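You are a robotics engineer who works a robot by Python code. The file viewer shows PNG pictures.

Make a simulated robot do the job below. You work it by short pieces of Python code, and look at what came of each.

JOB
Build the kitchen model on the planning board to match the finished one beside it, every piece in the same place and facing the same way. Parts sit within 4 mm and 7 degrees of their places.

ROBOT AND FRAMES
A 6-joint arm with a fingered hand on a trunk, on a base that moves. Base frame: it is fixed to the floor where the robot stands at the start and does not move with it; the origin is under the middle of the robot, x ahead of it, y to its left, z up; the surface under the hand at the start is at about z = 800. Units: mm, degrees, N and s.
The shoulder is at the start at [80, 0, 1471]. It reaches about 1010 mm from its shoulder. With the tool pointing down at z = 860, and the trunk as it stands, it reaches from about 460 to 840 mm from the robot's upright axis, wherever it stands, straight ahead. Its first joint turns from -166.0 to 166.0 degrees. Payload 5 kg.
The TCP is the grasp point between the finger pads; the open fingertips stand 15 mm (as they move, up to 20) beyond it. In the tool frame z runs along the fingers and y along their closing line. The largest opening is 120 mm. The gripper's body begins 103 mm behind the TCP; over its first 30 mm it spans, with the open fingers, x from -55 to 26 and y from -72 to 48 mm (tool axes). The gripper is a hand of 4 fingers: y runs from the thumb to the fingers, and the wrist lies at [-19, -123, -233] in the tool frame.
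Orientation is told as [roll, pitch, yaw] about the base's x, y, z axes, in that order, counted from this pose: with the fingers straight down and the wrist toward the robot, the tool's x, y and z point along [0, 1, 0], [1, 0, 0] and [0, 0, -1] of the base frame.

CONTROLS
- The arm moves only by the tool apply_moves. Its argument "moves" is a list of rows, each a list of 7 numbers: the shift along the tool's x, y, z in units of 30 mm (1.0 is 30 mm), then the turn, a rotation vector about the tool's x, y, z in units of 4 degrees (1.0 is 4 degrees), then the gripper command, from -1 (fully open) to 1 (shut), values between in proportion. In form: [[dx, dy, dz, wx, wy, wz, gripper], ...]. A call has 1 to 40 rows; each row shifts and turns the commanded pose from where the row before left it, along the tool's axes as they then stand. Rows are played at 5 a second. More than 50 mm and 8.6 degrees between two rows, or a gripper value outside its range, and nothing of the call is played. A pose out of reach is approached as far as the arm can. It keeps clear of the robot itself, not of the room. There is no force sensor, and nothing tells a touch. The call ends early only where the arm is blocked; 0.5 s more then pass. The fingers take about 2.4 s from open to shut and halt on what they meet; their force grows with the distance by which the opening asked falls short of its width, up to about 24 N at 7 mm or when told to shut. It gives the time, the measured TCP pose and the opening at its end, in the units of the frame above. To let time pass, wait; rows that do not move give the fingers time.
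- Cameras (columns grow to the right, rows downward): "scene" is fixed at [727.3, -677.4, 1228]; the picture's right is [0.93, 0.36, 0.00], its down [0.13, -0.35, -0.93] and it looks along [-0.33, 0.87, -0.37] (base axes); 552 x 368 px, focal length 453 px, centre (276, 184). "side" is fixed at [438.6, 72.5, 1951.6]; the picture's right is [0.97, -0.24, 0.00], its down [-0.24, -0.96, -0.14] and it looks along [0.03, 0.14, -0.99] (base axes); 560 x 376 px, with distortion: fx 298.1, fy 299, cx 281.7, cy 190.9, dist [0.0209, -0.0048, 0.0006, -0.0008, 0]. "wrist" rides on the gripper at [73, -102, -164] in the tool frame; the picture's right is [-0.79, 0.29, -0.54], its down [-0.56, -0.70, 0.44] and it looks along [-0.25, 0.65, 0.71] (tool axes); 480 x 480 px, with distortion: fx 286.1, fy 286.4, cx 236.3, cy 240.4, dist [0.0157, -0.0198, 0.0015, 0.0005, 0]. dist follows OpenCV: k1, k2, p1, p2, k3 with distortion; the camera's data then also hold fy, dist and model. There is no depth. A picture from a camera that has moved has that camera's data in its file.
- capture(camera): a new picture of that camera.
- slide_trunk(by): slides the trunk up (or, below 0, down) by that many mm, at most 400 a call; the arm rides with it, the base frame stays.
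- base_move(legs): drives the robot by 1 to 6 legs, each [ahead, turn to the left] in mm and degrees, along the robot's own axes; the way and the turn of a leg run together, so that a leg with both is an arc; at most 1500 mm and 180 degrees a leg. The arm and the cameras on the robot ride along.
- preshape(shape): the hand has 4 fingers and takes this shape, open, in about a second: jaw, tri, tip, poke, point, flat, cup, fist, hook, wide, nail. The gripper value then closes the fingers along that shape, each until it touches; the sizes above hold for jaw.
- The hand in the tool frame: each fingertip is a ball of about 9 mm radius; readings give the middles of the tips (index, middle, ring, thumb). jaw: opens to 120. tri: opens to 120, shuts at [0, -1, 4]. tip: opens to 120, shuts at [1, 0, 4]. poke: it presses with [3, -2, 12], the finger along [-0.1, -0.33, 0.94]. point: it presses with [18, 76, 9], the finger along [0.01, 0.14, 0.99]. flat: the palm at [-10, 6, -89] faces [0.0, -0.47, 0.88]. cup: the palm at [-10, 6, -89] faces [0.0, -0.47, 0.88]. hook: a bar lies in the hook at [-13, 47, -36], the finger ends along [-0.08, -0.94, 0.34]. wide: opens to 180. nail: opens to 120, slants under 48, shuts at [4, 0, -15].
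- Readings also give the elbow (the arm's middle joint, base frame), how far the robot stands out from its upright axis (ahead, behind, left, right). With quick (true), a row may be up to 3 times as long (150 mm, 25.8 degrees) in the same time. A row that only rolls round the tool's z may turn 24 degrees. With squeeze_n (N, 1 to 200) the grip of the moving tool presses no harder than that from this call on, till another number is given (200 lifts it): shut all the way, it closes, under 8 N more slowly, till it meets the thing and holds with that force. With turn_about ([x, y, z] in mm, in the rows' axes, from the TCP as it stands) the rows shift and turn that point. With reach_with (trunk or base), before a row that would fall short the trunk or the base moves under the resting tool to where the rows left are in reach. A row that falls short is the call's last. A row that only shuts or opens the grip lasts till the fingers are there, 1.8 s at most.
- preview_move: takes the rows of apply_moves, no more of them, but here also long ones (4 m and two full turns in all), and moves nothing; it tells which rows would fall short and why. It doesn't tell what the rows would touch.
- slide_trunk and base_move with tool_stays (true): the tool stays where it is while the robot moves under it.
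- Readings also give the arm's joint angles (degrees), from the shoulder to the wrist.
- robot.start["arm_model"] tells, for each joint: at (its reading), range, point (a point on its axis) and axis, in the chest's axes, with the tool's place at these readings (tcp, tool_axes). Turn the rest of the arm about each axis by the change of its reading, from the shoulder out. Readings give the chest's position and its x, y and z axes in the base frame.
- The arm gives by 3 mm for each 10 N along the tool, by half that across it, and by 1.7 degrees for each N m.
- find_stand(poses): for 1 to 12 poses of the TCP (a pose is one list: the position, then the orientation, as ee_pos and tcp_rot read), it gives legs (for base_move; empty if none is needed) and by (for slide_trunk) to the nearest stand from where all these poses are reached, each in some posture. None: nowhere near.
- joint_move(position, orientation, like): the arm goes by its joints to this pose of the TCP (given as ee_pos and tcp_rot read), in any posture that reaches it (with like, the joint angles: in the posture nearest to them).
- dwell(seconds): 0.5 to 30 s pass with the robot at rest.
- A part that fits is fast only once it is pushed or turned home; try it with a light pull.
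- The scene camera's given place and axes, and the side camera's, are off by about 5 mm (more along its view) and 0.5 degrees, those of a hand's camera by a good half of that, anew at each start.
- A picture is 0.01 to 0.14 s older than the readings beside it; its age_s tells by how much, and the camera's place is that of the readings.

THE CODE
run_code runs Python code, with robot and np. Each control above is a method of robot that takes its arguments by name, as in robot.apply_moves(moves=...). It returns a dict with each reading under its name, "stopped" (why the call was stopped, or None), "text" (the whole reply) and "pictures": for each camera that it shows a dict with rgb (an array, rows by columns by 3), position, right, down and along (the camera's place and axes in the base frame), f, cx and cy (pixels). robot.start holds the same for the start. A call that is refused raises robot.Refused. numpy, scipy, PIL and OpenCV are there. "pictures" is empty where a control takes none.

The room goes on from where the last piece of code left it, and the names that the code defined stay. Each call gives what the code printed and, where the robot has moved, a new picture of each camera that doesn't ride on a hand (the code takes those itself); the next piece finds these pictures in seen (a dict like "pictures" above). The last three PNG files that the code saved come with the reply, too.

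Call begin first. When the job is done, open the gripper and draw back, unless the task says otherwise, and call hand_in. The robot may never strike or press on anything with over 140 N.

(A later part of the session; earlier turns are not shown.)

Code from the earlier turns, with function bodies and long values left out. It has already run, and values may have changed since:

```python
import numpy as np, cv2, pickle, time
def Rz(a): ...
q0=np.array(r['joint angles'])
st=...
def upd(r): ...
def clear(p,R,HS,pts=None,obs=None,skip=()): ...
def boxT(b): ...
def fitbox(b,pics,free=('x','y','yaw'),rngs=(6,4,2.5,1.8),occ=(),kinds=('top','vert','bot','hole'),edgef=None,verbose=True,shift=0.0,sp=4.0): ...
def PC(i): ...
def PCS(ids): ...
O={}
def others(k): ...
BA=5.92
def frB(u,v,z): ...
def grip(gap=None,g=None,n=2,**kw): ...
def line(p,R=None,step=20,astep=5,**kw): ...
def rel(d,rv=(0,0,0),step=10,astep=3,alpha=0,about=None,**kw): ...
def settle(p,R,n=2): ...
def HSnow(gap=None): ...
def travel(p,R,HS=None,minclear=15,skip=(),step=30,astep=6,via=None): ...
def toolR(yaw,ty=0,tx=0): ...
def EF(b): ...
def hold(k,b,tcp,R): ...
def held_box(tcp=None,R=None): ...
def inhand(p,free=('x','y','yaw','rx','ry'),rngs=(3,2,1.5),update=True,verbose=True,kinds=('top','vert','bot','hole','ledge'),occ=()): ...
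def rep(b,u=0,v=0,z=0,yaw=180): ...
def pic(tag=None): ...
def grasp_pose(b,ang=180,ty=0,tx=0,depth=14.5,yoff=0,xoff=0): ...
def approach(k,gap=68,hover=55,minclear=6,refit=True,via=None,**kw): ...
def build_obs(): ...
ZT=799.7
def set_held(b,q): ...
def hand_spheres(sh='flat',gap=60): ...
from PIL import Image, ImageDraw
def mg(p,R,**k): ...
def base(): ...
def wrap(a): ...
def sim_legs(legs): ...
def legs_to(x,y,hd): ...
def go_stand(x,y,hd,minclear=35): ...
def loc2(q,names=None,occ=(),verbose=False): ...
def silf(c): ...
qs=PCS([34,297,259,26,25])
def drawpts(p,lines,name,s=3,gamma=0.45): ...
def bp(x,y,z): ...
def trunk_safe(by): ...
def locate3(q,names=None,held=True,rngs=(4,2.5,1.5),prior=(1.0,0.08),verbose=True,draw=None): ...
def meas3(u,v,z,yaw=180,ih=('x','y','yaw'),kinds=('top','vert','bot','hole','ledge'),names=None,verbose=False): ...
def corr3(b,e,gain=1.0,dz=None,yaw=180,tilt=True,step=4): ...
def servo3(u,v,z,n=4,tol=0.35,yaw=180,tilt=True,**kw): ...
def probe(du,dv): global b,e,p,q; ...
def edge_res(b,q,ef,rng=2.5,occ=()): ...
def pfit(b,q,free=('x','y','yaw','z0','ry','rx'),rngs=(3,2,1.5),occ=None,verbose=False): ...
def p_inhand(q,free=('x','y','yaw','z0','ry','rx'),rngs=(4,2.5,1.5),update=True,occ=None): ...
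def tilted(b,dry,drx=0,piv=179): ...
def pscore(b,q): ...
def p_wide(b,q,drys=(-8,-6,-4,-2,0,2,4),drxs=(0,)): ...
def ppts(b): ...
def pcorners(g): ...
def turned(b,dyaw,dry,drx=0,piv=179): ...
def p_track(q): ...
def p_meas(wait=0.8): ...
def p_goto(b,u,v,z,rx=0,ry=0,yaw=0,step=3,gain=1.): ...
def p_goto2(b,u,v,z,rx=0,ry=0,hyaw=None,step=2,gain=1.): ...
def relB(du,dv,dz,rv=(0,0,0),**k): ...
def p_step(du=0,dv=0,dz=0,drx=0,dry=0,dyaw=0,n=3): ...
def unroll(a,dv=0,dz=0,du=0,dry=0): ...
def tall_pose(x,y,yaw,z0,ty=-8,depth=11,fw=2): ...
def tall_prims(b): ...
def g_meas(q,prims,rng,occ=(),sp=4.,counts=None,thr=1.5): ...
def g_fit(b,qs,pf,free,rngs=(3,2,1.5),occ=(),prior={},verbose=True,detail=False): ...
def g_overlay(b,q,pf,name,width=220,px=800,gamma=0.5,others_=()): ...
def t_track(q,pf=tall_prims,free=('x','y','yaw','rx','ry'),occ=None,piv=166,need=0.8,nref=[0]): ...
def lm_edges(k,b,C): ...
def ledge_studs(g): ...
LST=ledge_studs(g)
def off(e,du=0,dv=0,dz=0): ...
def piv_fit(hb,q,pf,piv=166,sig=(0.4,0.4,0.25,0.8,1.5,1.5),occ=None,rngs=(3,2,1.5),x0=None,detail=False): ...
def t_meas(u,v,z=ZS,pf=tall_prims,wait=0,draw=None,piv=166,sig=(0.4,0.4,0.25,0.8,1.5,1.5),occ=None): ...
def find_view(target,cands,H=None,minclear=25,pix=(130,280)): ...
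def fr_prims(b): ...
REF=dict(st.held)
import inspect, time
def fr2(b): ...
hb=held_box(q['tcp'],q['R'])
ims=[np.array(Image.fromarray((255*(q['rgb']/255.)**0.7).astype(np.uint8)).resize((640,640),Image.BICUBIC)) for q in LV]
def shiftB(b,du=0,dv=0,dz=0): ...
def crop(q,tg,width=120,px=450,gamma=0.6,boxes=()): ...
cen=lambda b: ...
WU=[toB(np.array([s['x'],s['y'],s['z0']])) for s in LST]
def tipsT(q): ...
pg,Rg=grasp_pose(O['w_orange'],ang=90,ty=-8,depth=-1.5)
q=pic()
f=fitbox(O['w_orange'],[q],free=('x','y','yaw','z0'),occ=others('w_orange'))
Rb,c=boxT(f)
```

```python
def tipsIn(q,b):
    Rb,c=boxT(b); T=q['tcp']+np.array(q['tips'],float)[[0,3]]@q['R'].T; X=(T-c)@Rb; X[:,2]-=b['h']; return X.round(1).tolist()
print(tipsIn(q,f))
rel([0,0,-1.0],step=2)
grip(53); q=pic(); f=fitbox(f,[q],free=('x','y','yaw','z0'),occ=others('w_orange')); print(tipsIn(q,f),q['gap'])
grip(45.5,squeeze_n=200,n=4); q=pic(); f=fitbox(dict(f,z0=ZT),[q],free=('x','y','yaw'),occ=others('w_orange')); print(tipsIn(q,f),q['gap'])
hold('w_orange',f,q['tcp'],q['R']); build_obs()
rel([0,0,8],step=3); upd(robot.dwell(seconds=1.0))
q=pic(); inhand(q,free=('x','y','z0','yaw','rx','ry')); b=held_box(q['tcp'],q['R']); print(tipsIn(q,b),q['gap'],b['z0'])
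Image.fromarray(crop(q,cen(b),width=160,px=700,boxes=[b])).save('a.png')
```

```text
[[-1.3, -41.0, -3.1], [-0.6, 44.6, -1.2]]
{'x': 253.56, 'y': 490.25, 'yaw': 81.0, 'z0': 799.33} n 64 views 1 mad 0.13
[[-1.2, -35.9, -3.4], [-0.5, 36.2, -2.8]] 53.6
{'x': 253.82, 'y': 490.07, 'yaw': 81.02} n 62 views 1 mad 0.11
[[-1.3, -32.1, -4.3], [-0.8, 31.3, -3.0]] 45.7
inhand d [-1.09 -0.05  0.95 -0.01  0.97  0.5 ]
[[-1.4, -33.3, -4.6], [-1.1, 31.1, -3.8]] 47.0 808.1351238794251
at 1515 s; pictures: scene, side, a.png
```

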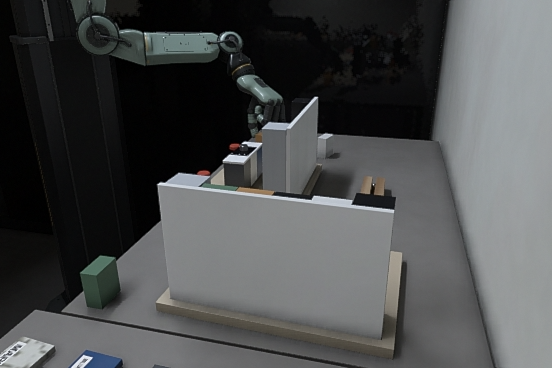

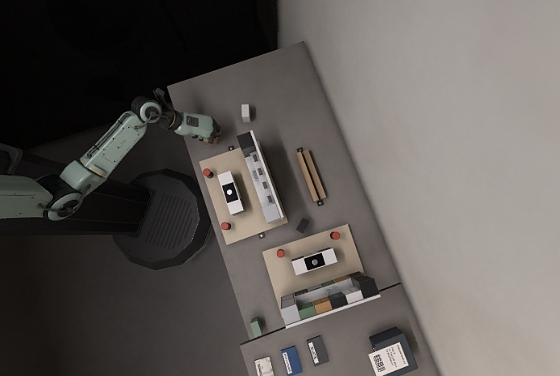

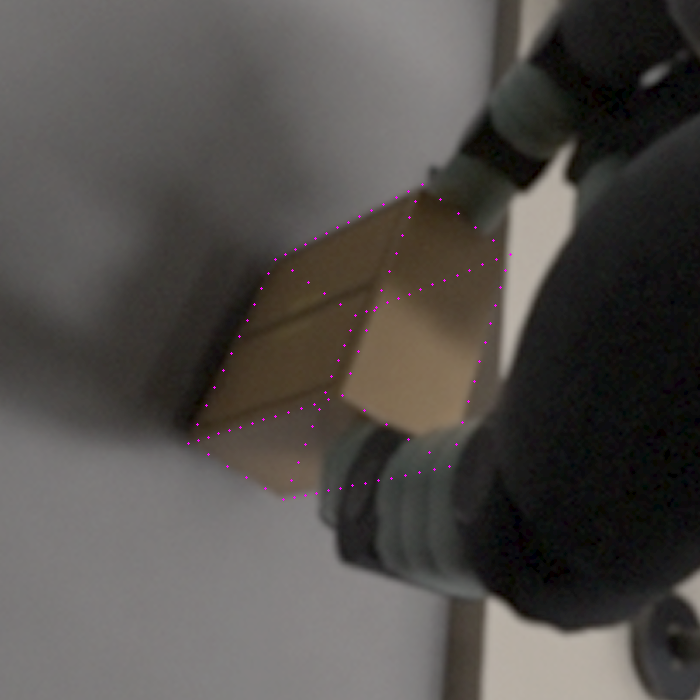

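```python
def stretch(im,lo=1,hi=99):
    x=im.astype(float); a,b_=np.percentile(x,lo),np.percentile(x,hi); return np.clip((x-a)/(b_-a)*255,0,255).astype(np.uint8)
print(type(PC),type(PCS),len(PCS))
qs=[PCS[i] for i in (457,459,460)] if isinstance(PCS,list) else None
ims=[stretch(crop(x,cen(f),width=100,px=640,gamma=0.6),2,90) for x in qs]
Image.fromarray(np.hstack(ims)).save('a.png')
```

```text
Traceback (most recent call last):
  File "code251", line 3, in <module>
    print(type(PC),type(PCS),len(PCS))
                             ~~~^^^^^
TypeError: object of type 'function' has no len()
at 1515 s; pictures: none, as the robot has not moved
```

```python
print(q['id'])
qs=[PC(i) for i in (457,q['id']-3,q['id'])]
ims=[stretch(crop(x,cen(f),width=100,px=640,gamma=0.6),2,85) for x in qs]
Image.fromarray(np.hstack(ims)).save('a.png')
```

```text
462
at 1515 s; pictures: a.png
```

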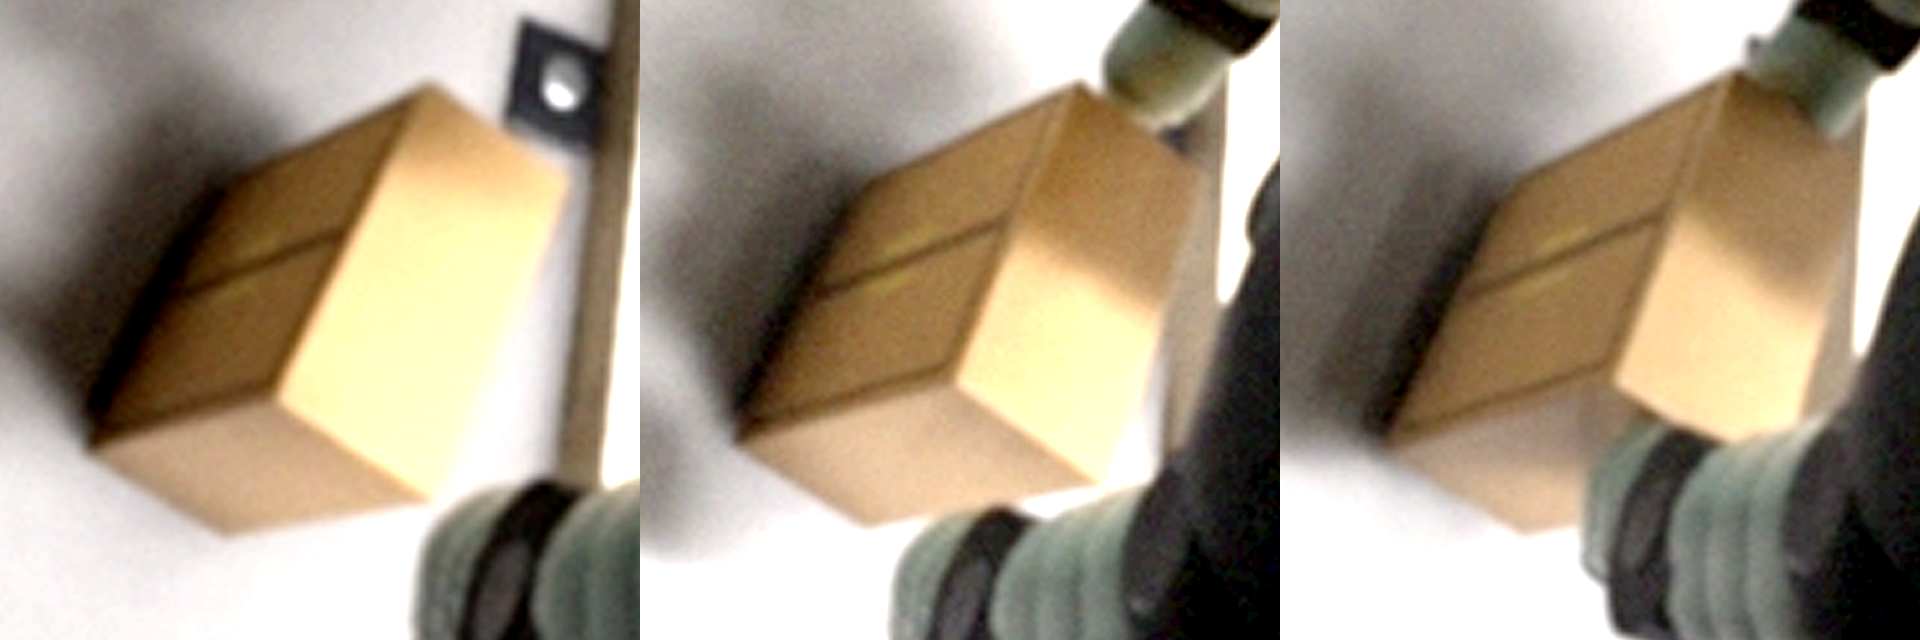

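```python
def wall_prims(b):
    Rb,c=boxT(b); d,w,h=b['d']/2,b['w']/2,b['h']; ri=b.get('ri',3.1); rt=b.get('rt',3.1); W=lambda *x:c+Rb@np.array(x,float); f=d+b.get('rf',0.2); pol=b.get('pol',-1)
    return [('ridge',W(f,w-ri,6),W(f,w-ri,h-8),pol),('ridge',W(f,-w+ri,6),W(f,-w+ri,h-8),pol),('ridge',W(f,-w+7,h-rt),W(f,w-7,h-rt),pol),('ridge',W(f,0,8),W(f,0,h-8),pol),
       ('edge',W(-d,w,3),W(-d,w,h-3),0),('edge',W(-d,-w+2,h),W(-d,w-2,h),0),('edge',W(-d+2,-w,h),W(d-3,-w,h),0),('edge',W(-d+2,w,h),W(d-3,w,h),0),('edge',W(-d+2,w,0),W(d-3,w,0),0),('edge',W(d,-w+3,0),W(d,w-3,0),0)]
def wp(drop=()):
    return lambda b:[p for i,p in enumerate(wall_prims(b)) if i not in drop]
b0=dict(O.get('w_orange',f),z0=ZT,d=26.0,ri=3.1,rt=3.1,pol=-1,rx=0,ry=0)
ims=[]
for i in (457,458,459):
    x=PC(i); g=g_fit(dict(b0),[x],wp((1,9)),('x','y','z0','yaw','d','ri','rt'),detail=True)
    ims.append(g_overlay(g,x,wall_prims,'t.png',width=100,px=640))
Image.fromarray(np.hstack(ims)).save('a.png')
```

```text
{'x': 254.06, 'y': 490.43, 'z0': 801.68, 'yaw': 80.09, 'd': 26.47, 'ri': 1.29, 'rt': 2.13} n [61] good 61 mad 0.09
    {0: (11, 0.03), 1: (7, 0.03), 2: (9, 0.04), 3: (12, 0.12), 4: (10, 0.08), 5: (3, 0.22), 6: (4, -0.05), 7: (5, 0.22)}
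{'x': 253.98, 'y': 490.6, 'z0': 801.91, 'yaw': 80.02, 'd': 26.43, 'ri': 1.28, 'rt': 2.13} n [63] good 62 mad 0.09
    {0: (11, 0.02), 1: (7, 0.02), 2: (9, -0.01), 3: (12, 0.08), 4: (10, 0.09), 5: (5, 0.13), 6: (4, -0.06), 7: (5, 0.23)}
{'x': 254.74, 'y': 490.7, 'z0': 801.98, 'yaw': 82.07, 'd': 26.59, 'ri': 1.81, 'rt': 1.64} n [50] good 46 mad 0.15
    {0: (10, -0.01), 1: (8, -0.18), 2: (10, -0.03), 3: (2, -0.05), 4: (7, -0.03), 5: (5, 0.08), 6: (3, -0.21), 7: (5, 0.21)}
at 1515 s; pictures: t.png, a.png
```

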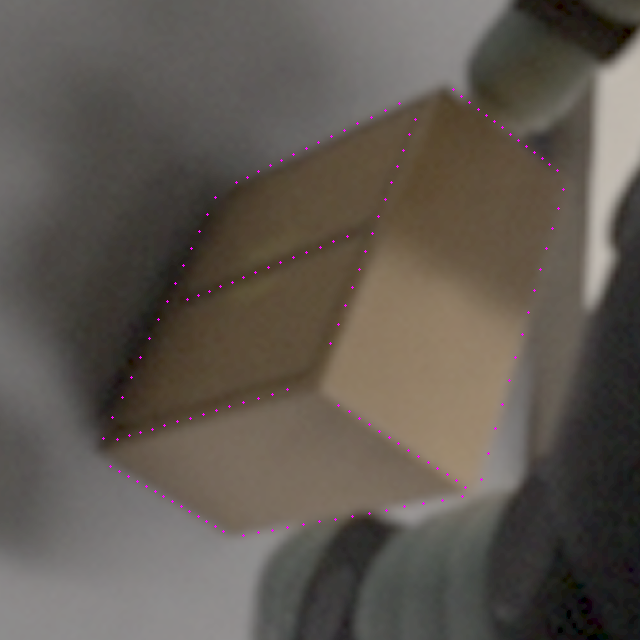

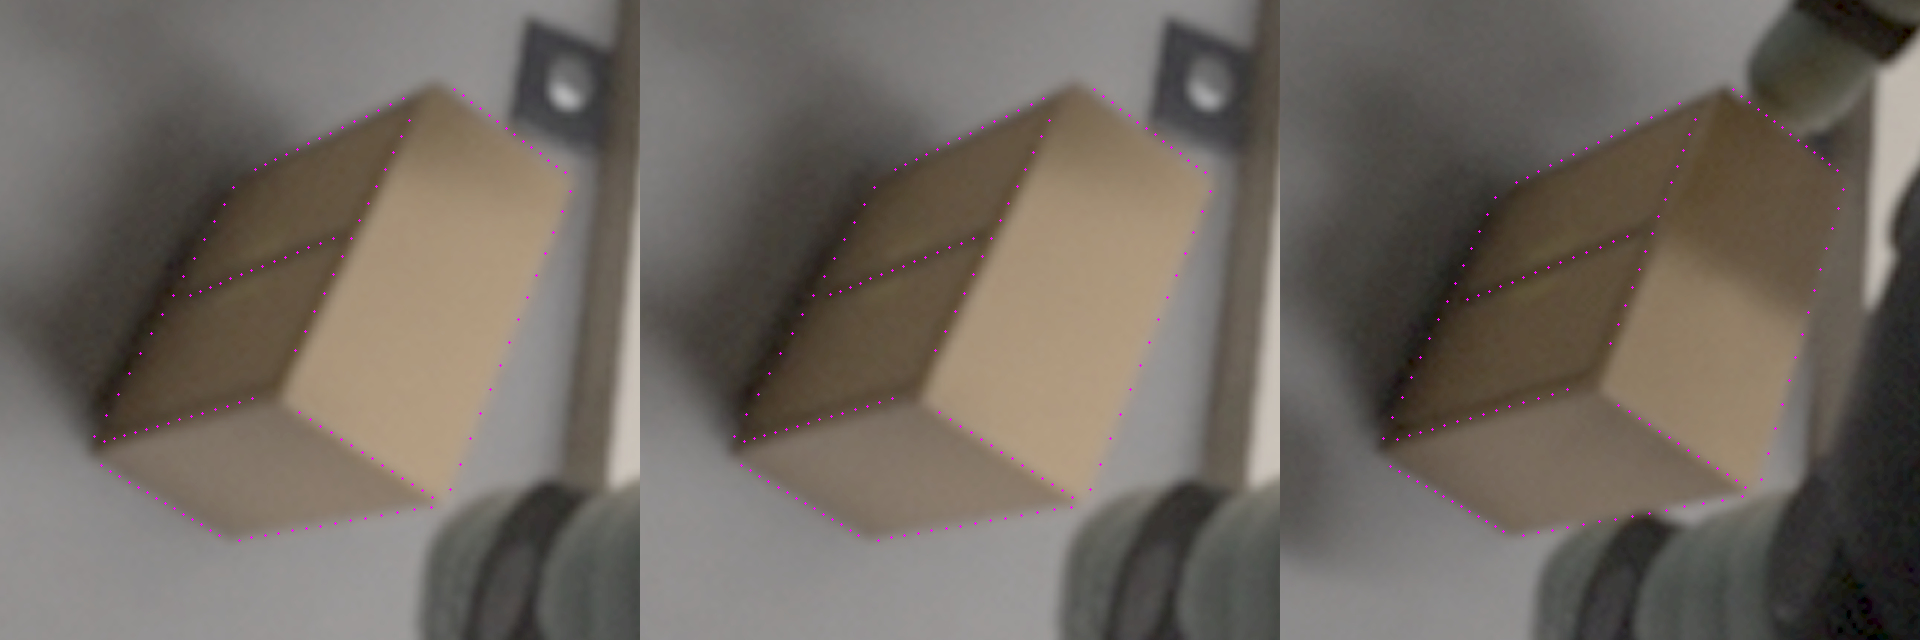

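```python
for i in (457,459,460,461):
    x=PC(i); g=g_fit(dict(b0,d=26.6,ri=1.6,rt=2.0),[x],wp((1,9)),('x','y','yaw','d','ri','rt'),detail=True); print(i,tipsIn(x,g))
```

```text
{'x': 254.67, 'y': 489.44, 'yaw': 80.2, 'd': 26.89, 'ri': 1.2, 'rt': 1.94} n [64] good 64 mad 0.09
    {0: (11, 0.01), 1: (8, 0.05), 2: (10, 0.08), 3: (12, 0.07), 4: (10, 0.04), 5: (4, -0.28), 6: (4, -0.02), 7: (5, 0.46)}
457 [[-1.8, -42.5, 41.8], [-2.0, 43.1, 43.8]]
{'x': 255.68, 'y': 489.25, 'yaw': 82.58, 'd': 27.43, 'ri': 1.8, 'rt': 1.11} n [47] good 43 mad 0.14
    {0: (10, 0.01), 1: (7, -0.08), 2: (10, -0.03), 3: (1, -0.05), 4: (7, 0.06), 5: (4, -0.4), 6: (3, -0.11), 7: (5, 0.65)}
459 [[-3.0, -40.9, -2.9], [0.3, 44.6, -1.1]]
{'x': 253.42, 'y': 491.09, 'yaw': 82.04, 'd': 27.13, 'ri': 2.98, 'rt': 0.99} n [44] good 38 mad 0.19
    {0: (10, 0.11), 1: (8, -0.26), 2: (10, 0.01), 3: (1, 0.01), 4: (5, -0.07), 5: (4, -0.25), 6: (1, -0.38), 7: (5, 0.38)}
460 [[-2.6, -36.1, -3.7], [-0.6, 35.9, -3.2]]
{'x': 253.65, 'y': 490.74, 'yaw': 81.98, 'd': 27.26, 'ri': 2.88, 'rt': 0.87} n [44] good 34 mad 0.22
    {0: (10, 0.02), 1: (7, 0.01), 2: (10, -0.04), 3: (2, 0.08), 4: (5, -0.02), 5: (4, 0.01), 6: (1, -0.81), 7: (5, 0.2)}
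461 [[-2.5, -32.3, -4.3], [-0.9, 31.0, -3.0]]
at 1515 s; pictures: none, as the robot has not moved
```

```python
IH=[pic()]
rel([0,0,60],step=12); IH.append(pic())
way=[(frB(-110,190,1010),toolR(10,-8,0)),(frB(-70,110,1075),toolR(50,-8,0)),(frB(-45,30,1075),toolR(80,-8,0)),(frB(-25,-25,1070),toolR(96,-8,0))]
for P_,R_ in way: print(mg(P_,R_),clear(P_,R_,HSnow()))
for P_,R_ in way:
    travel(P_,R_,minclear=15,step=20,astep=4); IH.append(pic())
def tcam(q,q0): return dict(q0,rgb=q['rgb'])
q0=IH[-1]; hb=held_box(q0['tcp'],q0['R'])
Image.fromarray(np.vstack([np.hstack([crop(tcam(x,q0),cen(hb),width=110,px=560,boxes=[hb]) for x in IH[i:i+3]]) for i in (0,3)])).save('a.png')
print([x['gap'] for x in IH])
```

```text
12.90934359508665 (np.float64(58.05992279268689), 'tallK')
22.688604353087072 (np.float64(29.469117654242556), 'tallK')
7.881897002560223 (np.float64(52.15255491196399), 'panel')
1.3678739584345152 (np.float64(36.981549564482734), 'panel')
Traceback (most recent call last):
  File "code255", line 6, in <module>
    travel(P_,R_,minclear=15,step=20,astep=4); IH.append(pic())
    ~~~~~~^^^^^^^^^^^^^^^^^^^^^^^^^^^^^^^^^^^
Exception: no path [((37.0, 'panel'), 1), ((55.9, 'panel'), 1), ((57.1, 'panel'), 0), ((57.5, 'panel'), 1), ((11.6, 'ledge'), 8), ((13.4, 'ledge'), 8), ((13.7, 'tallK'), 8), ((13.0, 'tallK'), 8), ((12.8, 'fridge'), 3)]
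at 1525 s; pictures: scene, side
```

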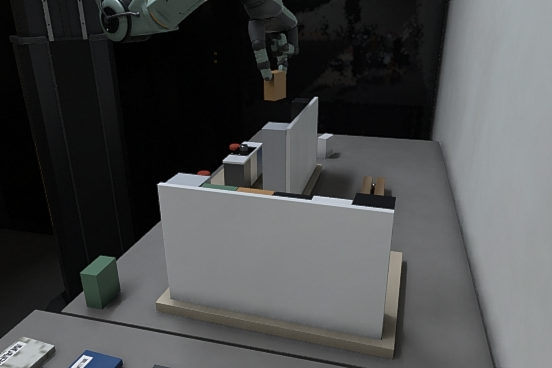

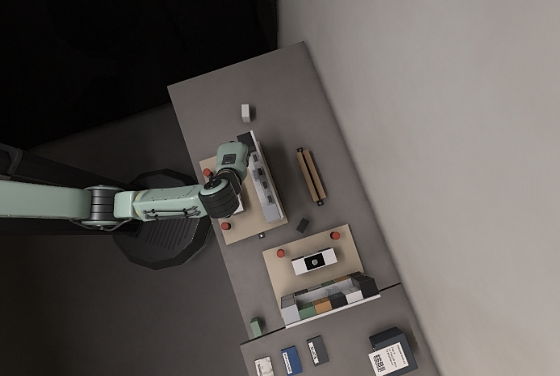

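```python
P_,R_=frB(-20,-25,1028),toolR(96,-8,0); print(mg(P_,R_),clear(P_,R_,HSnow()))
travel(P_,R_,minclear=15,step=15,astep=3); IH.append(pic())
def tcam(q,q0): 
    x=dict(q0,rgb=q['rgb']); x.pop('_F',None); return x
q0=IH[-1]; hb=held_box(q0['tcp'],q0['R'])
Image.fromarray(np.vstack([np.hstack([crop(tcam(x,q0),cen(hb),width=110,px=560,boxes=[hb]) for x in IH[i:i+3]]) for i in (0,3)])).save('a.png')
print([x['gap'] for x in IH])
```

```text
6.711162598098653 (np.float64(29.58010794656992), 'panel')
[47.0, 47.0, 47.0, 44.9, 45.9, 46.6]
at 1527 s; pictures: scene, side, a.png
```

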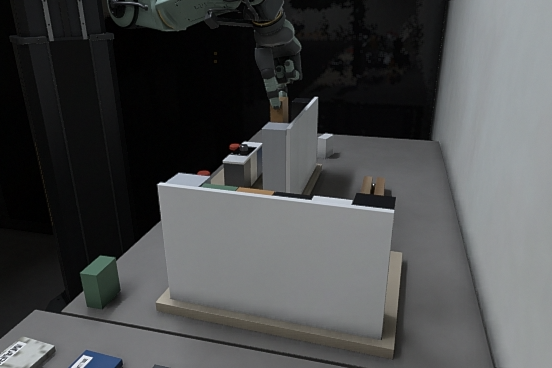

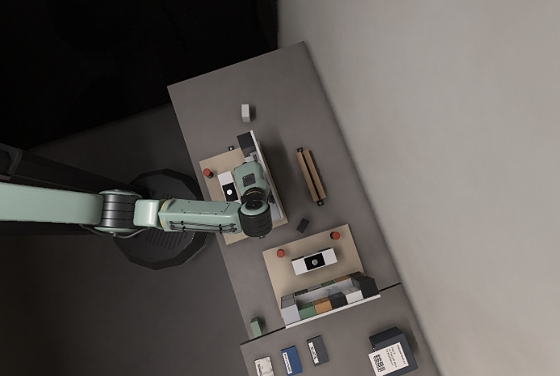

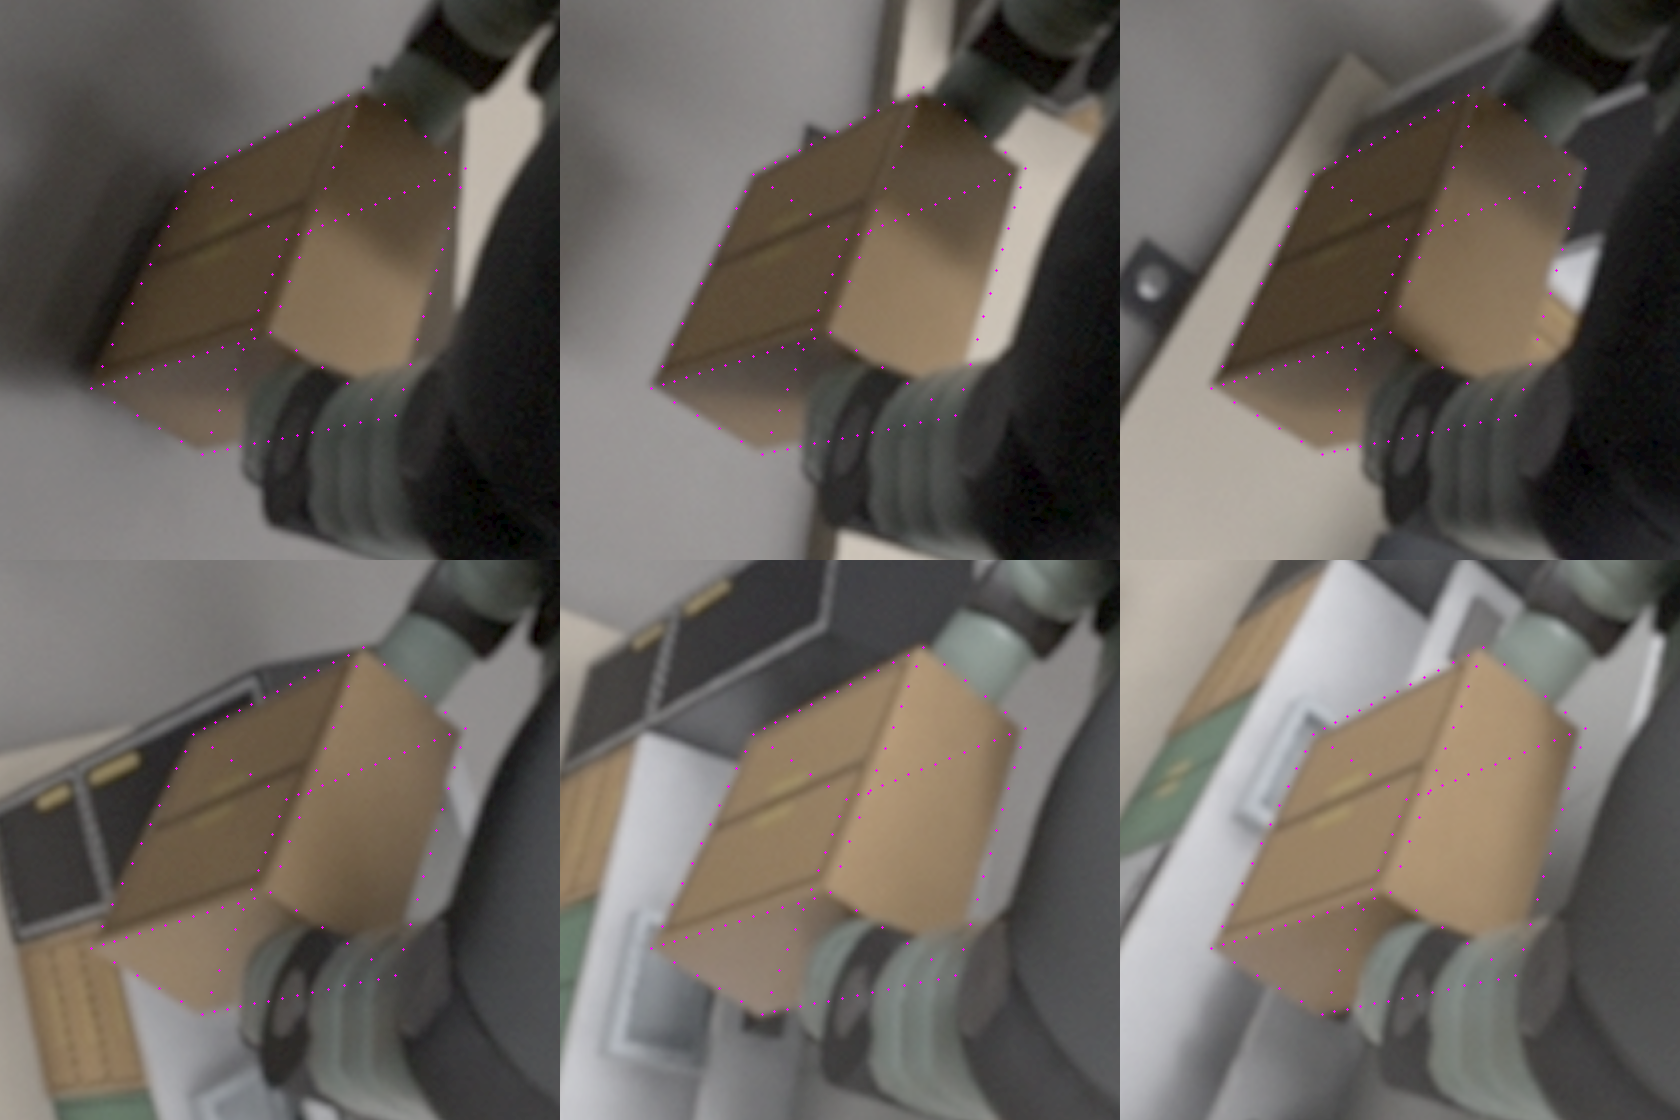

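```python
def wih(b):
    Rb,c=boxT(b); d,w,h=b['d']/2,b['w']/2,b['h']; ri=b.get('ri',3.1); rt=b.get('rt',3.1); W=lambda *x:c+Rb@np.array(x,float); f=d+b.get('rf',0.2); pol=b.get('pol',-1)
    return [('ridge',W(f,w-ri,8),W(f,w-ri,h-8),pol),('edge',W(d,-w+b.get('li',0),4),W(d,-w+b.get('li',0),h-4),0),('ridge',W(f,-w+7,h-rt),W(f,w-7,h-rt),pol),('ridge',W(f,0,6),W(f,0,h-8),pol),
       ('edge',W(-d,w,3),W(-d,w,12),0),('edge',W(-d,-w+2,h),W(-d,w-8,h),0),('edge',W(-d+2,-w,h),W(d-3,-w,h),0),('edge',W(0,w,h),W(d-2,w,h),0),('edge',W(-d+2,w,0),W(d-3,w,0),0),('edge',W(d,-w+3,0),W(d,w-3,0),0)]
TC=[dict(tcam(x,q0),gap=125) for x in IH]
g0=dict(hb,ri=2.5,rt=2.5,pol=-1,li=0)
for sel in ([0,1,2,3,4,5],[1,2],[3,4,5]):
    g=g_fit(g0,[TC[i] for i in sel],wih,('x','y','z0','yaw','rx','ry','d','h','ri','rt'),prior={'rx':1.0},detail=len(sel)==6); print(tipsIn(q0,g))
    if len(sel)==6: g6=g
Image.fromarray(np.hstack([g_overlay(g6,TC[i],wih,'t.png',width=100,px=640) for i in (1,4,5)])).save('a.png')
```

```text
{'x': 391.33, 'y': 242.61, 'z0': 963.64, 'yaw': 185.94, 'rx': 0.72, 'ry': 1.61, 'd': 27.16, 'h': 60.86, 'ri': 2.19, 'rt': 1.94} n [70, 68, 63, 70, 76, 76] good 360 mad 0.30
    {0: (11, -0.04), 1: (13, 0.54), 2: (8, 0.11), 3: (11, 0.33), 4: (3, 0.38), 5: (7, 0.32), 6: (4, 0.03), 7: (2, 0.14), 8: (4, 0.27), 9: (7, 0.23)}
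    {0: (10, 0.41), 1: (9, 0.54), 2: (7, -0.66), 3: (9, 0.31), 4: (3, 0.54), 5: (8, 0.08), 6: (5, -0.19), 7: (2, 0.11), 8: (5, -0.18), 9: (10, -0.31)}
    {0: (10, 0.08), 1: (6, 0.78), 2: (8, 0.73), 3: (9, 0.41), 4: (3, 0.5), 5: (7, 0.16), 6: (4, -0.45), 7: (1, -0.95), 8: (5, -0.17), 9: (10, -0.38)}
    {0: (11, -0.56), 1: (7, -0.48), 2: (8, 0.23), 3: (11, -0.19), 4: (3, -0.1), 5: (8, 0.09), 6: (5, 0.35), 7: (3, 0.37), 8: (4, 0.52), 9: (10, 0.31)}
    {0: (11, 0.15), 1: (13, -0.46), 2: (8, -0.15), 3: (11, -0.02), 4: (3, -0.3), 5: (9, 0.06), 6: (5, -0.05), 7: (2, -0.2), 8: (5, 0.2), 9: (9, 0.3)}
    {0: (11, -0.05), 1: (11, -0.16), 2: (8, -0.53), 3: (11, -0.19), 4: (3, -0.03), 5: (9, -0.35), 6: (5, 0.39), 7: (3, 0.28), 8: (5, 0.39), 9: (10, 0.27)}
[[-1.2, -33.2, -2.9], [-0.4, 33.8, -1.3]]
{'x': 390.06, 'y': 241.95, 'z0': 965.81, 'yaw': 186.34, 'rx': 0.65, 'ry': 0.97, 'd': 27.02, 'h': 59.9, 'ri': 2.43, 'rt': 1.15} n [68, 67] good 118 mad 0.13
[[-2.1, -33.8, -4.2], [-0.8, 33.1, -2.5]]
{'x': 391.14, 'y': 242.1, 'z0': 964.46, 'yaw': 185.48, 'rx': 0.87, 'ry': 1.51, 'd': 26.89, 'h': 60.28, 'ri': 2.2, 'rt': 2.45} n [70, 76, 76] good 214 mad 0.16
[[-1.0, -33.5, -3.1], [-0.8, 33.4, -1.7]]
at 1527 s; pictures: t.png, a.png
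```

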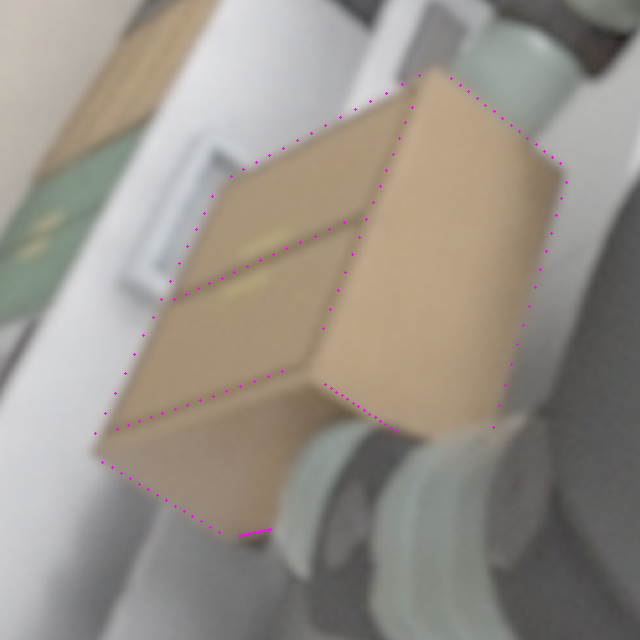

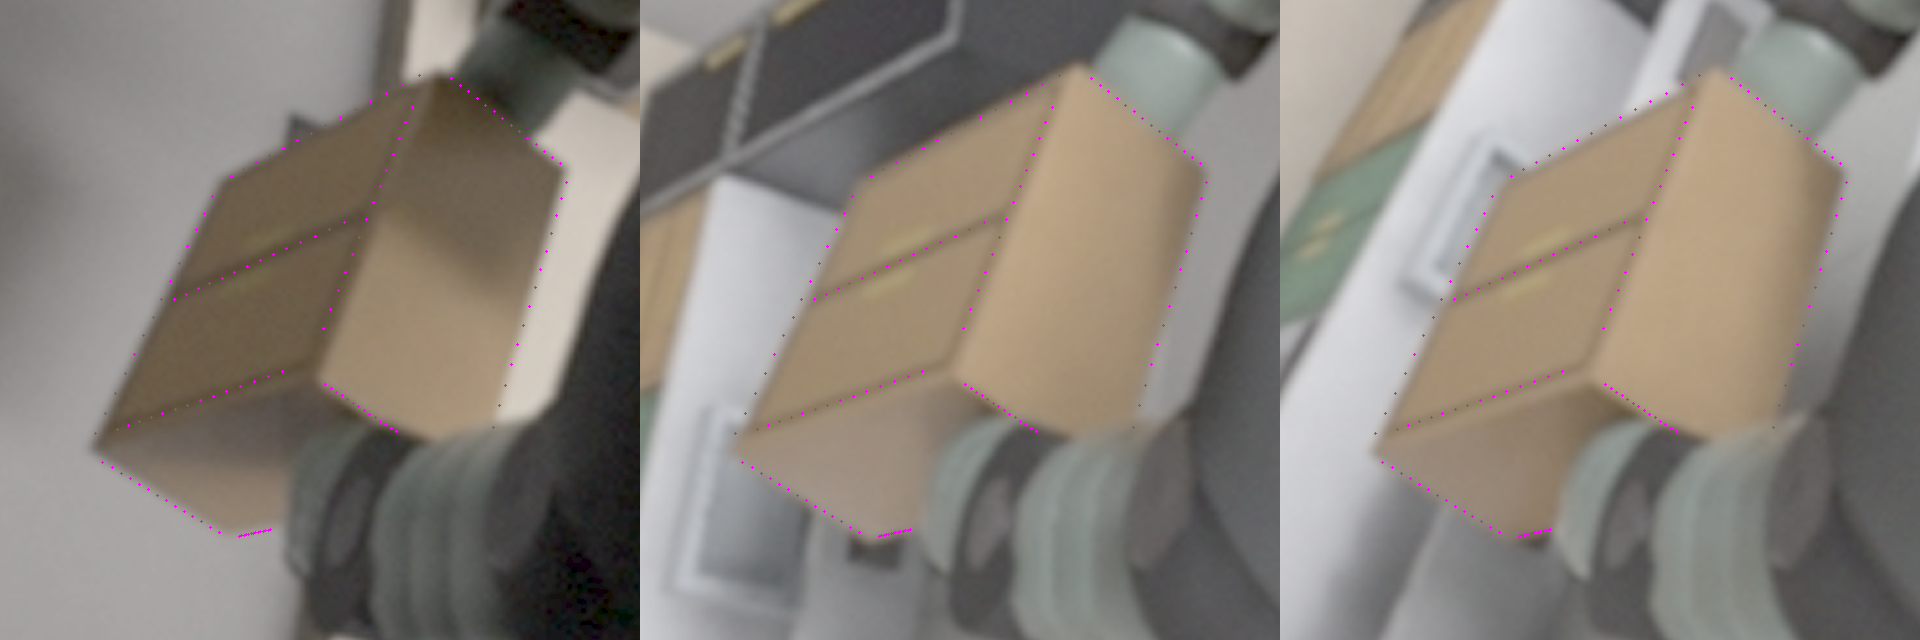

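```python
g=g_fit(dict(g6,h=59.8,d=26.9,ri=2.25,rt=2.3),[TC[i] for i in (3,4,5)],wih,('x','y','z0','yaw','rx','ry'),prior={'rx':1.0}); print(tipsIn(q0,g))
def set_ref(k,g,q0):
    global REF
    hold(k,g,q0['tcp'],q0['R']) if k in O else None
    st.held['b']=dict(g); set_held(g,q0); REF=dict(st.held)
set_ref('w_orange',g,q0)
WZ=930.6
def w_meas(j,dz=0,sig=(0.15,0.15,0.1,0.8,1.0,2.0),draw=None,pf=wih,occ=None):
    q=pic(); st.held=dict(REF); g,x=piv_fit(held_box(q['tcp'],q['R']),dict(q,gap=125),pf,57,sig,occ=occ,rngs=(3,2,1.5)); set_held(g,q)
    p=locate3(q,verbose=bool(draw),draw=draw); b=held_box(p['tcp'],p['R']); e=np.array(rep(b,WU[j][0],WU[j][1],WZ)); print('  in hand',x.round(2),g['_n'],'at',e,'cmd-read %.1f'%(st.cp[2]-q['tcp'][2]),q['gap']); return q,p,b,e
print(WU)
q,p,b,e=w_meas(2,draw='b.png')
corr3(b,off(e,-8,0,25),step=8)
q,p,b,e=w_meas(2,draw='b.png')
```

```text
{'x': 390.95, 'y': 241.84, 'z0': 965.1, 'yaw': 185.45, 'rx': 0.97, 'ry': 1.43} n [68, 73, 74] good 208 mad 0.18
[[-1.1, -33.6, -3.2], [-0.9, 33.3, -1.9]]
[array([ 10.25,  76.85, 930.7 ]), array([ 10.35,  25.8 , 930.7 ]), array([ 10.45, -25.25, 930.7 ]), array([ 10.55, -76.3 , 930.7 ])]
loc3 n 455 e [-1.49 -0.42  0.38  0.04 -0.05  0.13] mad 0.24 {'board': 55, 'dark': 7, 'orange': 14, 'top_isl': 91, 'oven': 9, 'top_long': 75, 'panel': 65, 'tallK': 74, 'fridge': 65}
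  in hand [-0.19  0.22  0.01  0.22 -0.46  0.15] 70 at [-31.62   0.41  34.99  -0.13   0.48   1.63] cmd-read 1.0 45.6
loc3 n 460 e [-1.29  1.1   1.43 -0.02 -0.07  0.01] mad 0.25 {'board': 48, 'dark': 14, 'orange': 13, 'top_isl': 42, 'oven': 5, 'top_long': 73, 'panel': 98, 'tallK': 95, 'fridge': 72}
  in hand [-0.19 -0.01 -0.04  0.75 -0.31  0.62] 66 at [-7.67  0.28 26.59  0.31  0.05  0.69] cmd-read 0.4 47.2
at 1530 s; pictures: scene, side, b.png
```

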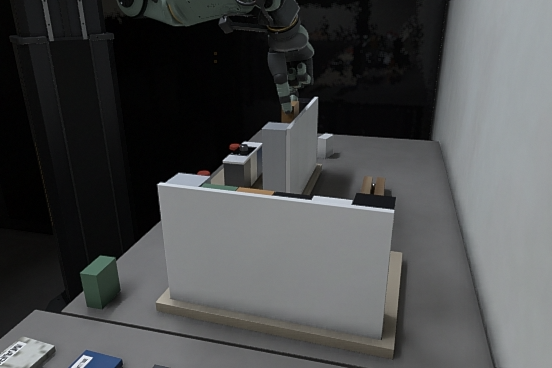

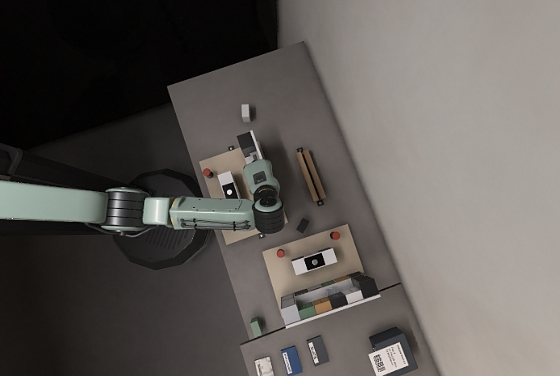

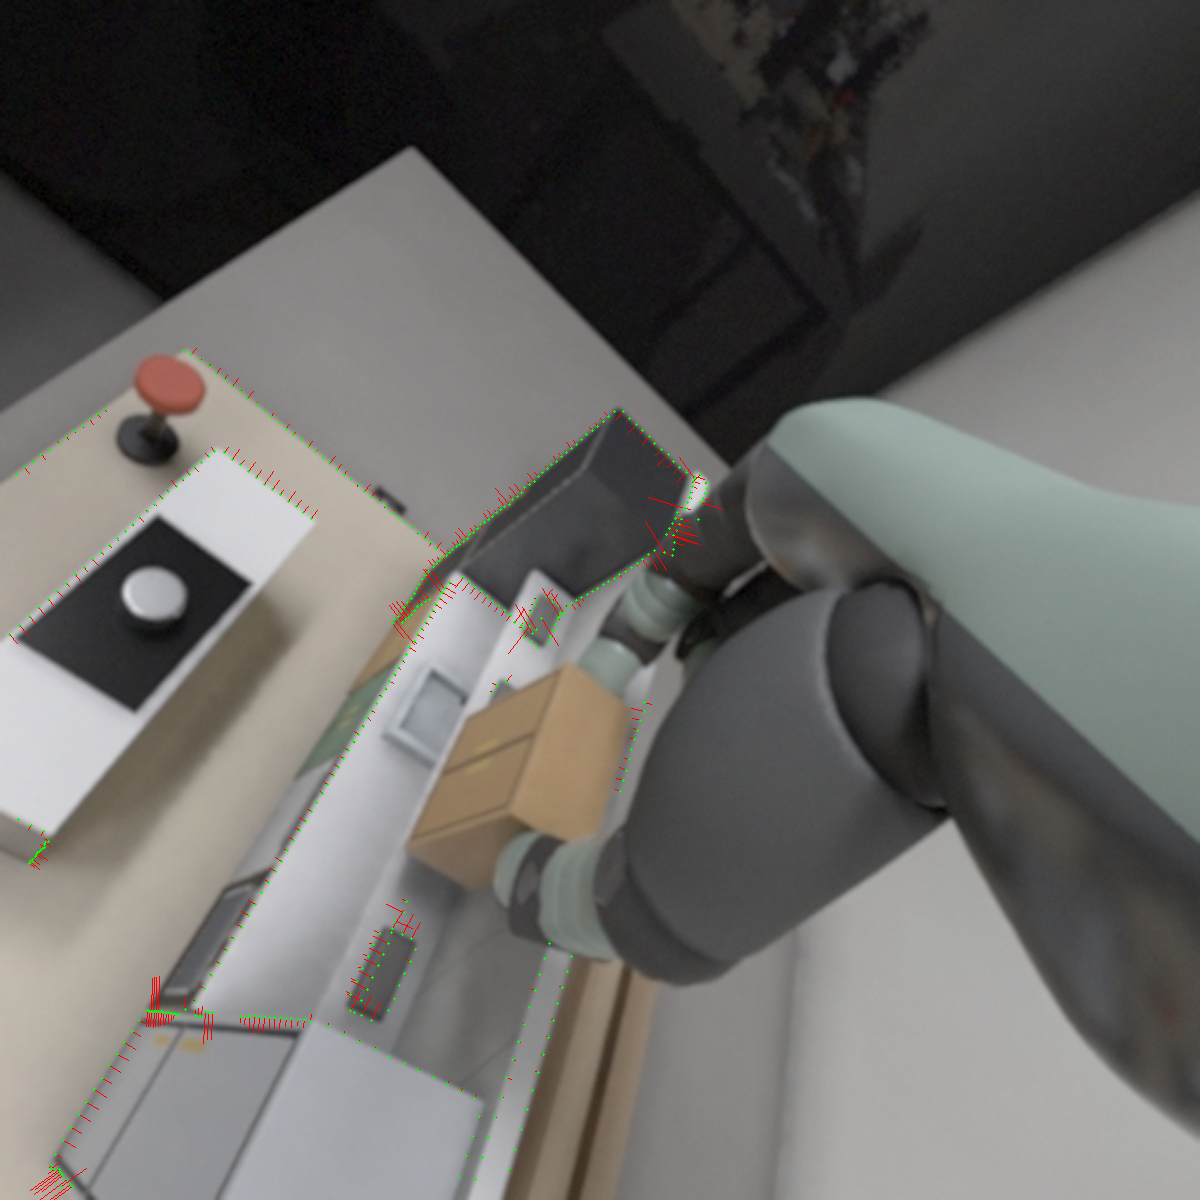

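```python
Hh=hand_spheres('tip',50)
print([clear(st.cp+Rz(BA)@np.array([-e[0],-e[1],-e[2]+z]),st.cR,Hh) for z in (0,6,12)])
corr3(b,off(e,-2.5,0,12),step=5)
q,p,b,e=w_meas(2)
corr3(b,off(e,-0.6,0,6.5),step=3,gain=0.9)
q,p,b,e=w_meas(2)
Image.fromarray(crop(p,cen(b),width=170,px=900,boxes=[b,LST[3]])).save('a.png')
```

```text
[(np.float64(1.0867561129657517), 'panel'), (np.float64(1.0867561129657517), 'panel'), (np.float64(1.1330715798189424), 'panel')]
  in hand [-0.19  0.04 -0.03  0.19  0.18  0.85] 61 at [-0.11 -0.49 12.44 -0.25  0.67  0.48] cmd-read -1.7 44.5
  in hand [-0.31  0.01 -0.06  0.49 -0.62  1.34] 60 at [-1.3   1.28  6.64  0.12 -1.    0.18] cmd-read -0.4 46.9
at 1533 s; pictures: scene, side, a.png
```

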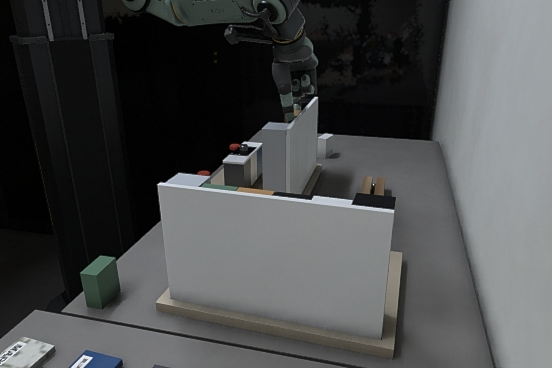

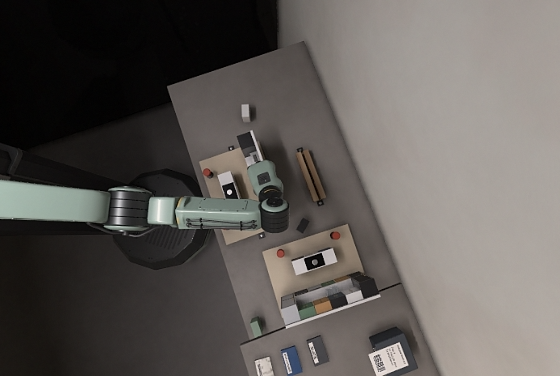

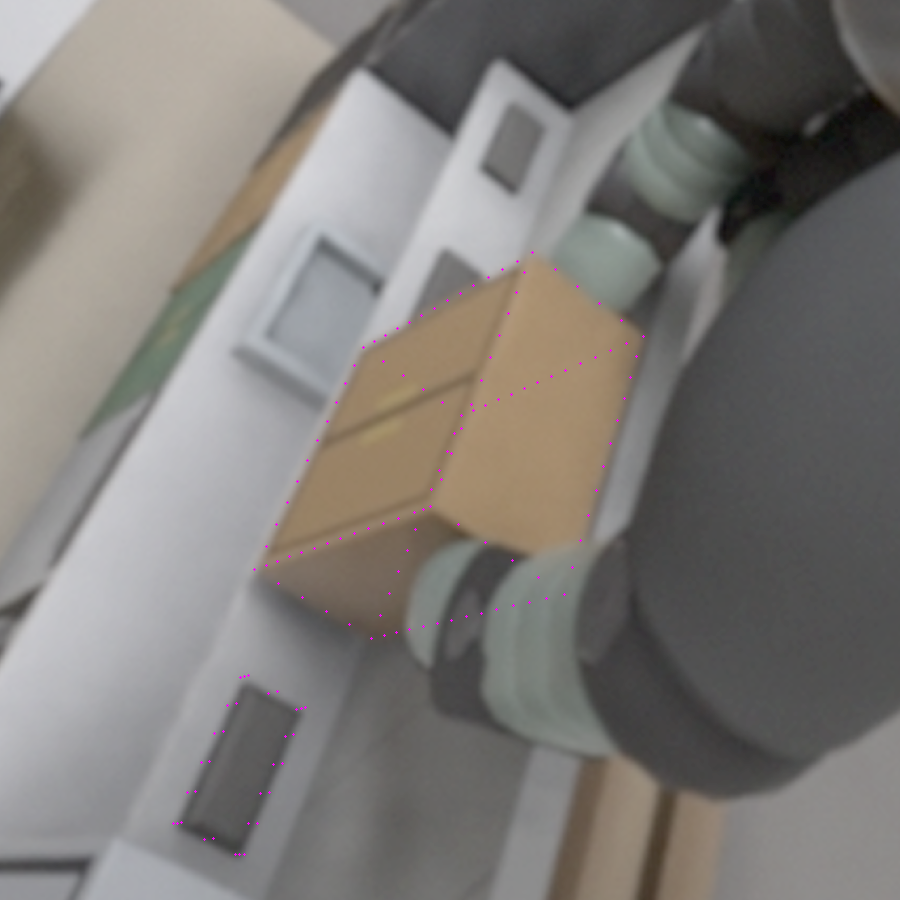

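```python
relB(0.6,-1.0,-1.0,step=2); q,p,b,e=w_meas(2)
relB(-0.6*(e[0]+0.3),-0.6*e[1],-1.5,step=2); q,p,b,e=w_meas(2)
```

```text
in hand [-0.23 -0.08 -0.52  0.01 -0.17  1.98] 54 at [ 0.05 -0.57  5.56 -0.39 -0.53  0.82] cmd-read -0.9 45.0
  in hand [-0.18 -0.2  -0.53 -0.07 -0.33  2.01] 52 at [ 0.13 -0.5   3.81 -0.47 -0.69  0.85] cmd-read -0.9 44.9
at 1535 s; pictures: scene, side
```

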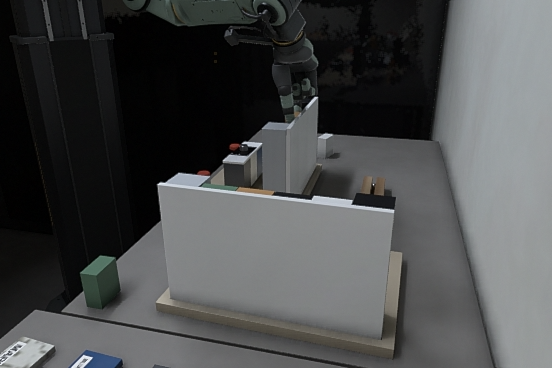

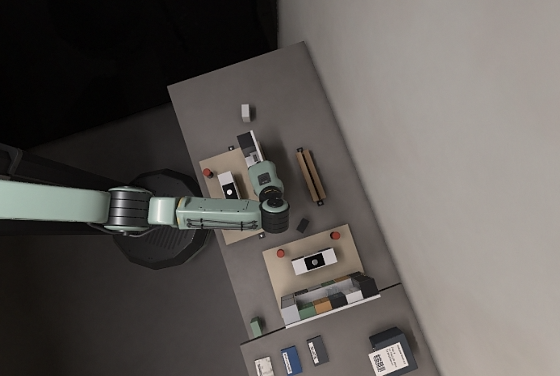

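```python
relB(0,0.3,-2,step=2); q,p,b,e=w_meas(2)
relB(0,0,-1.5,step=2); q,p,b,e=w_meas(2,sig=(0.3,0.3,0.5,0.8,1.0,2.0))
Image.fromarray(crop(p,cen(b),width=170,px=900,boxes=[b,LST[3]])).save('a.png')
```

```text
in hand [-0.26 -0.42 -0.41 -0.08  0.4   2.04] 54 at [-0.02 -0.45  2.09 -0.45  0.03  0.89] cmd-read -0.9 44.9
  in hand [-0.07 -0.06 -0.34 -0.07  0.42  1.88] 55 at [ 0.08 -0.16  0.58 -0.46  0.06  0.72] cmd-read -0.6 44.9
at 1537 s; pictures: scene, side, a.png
```

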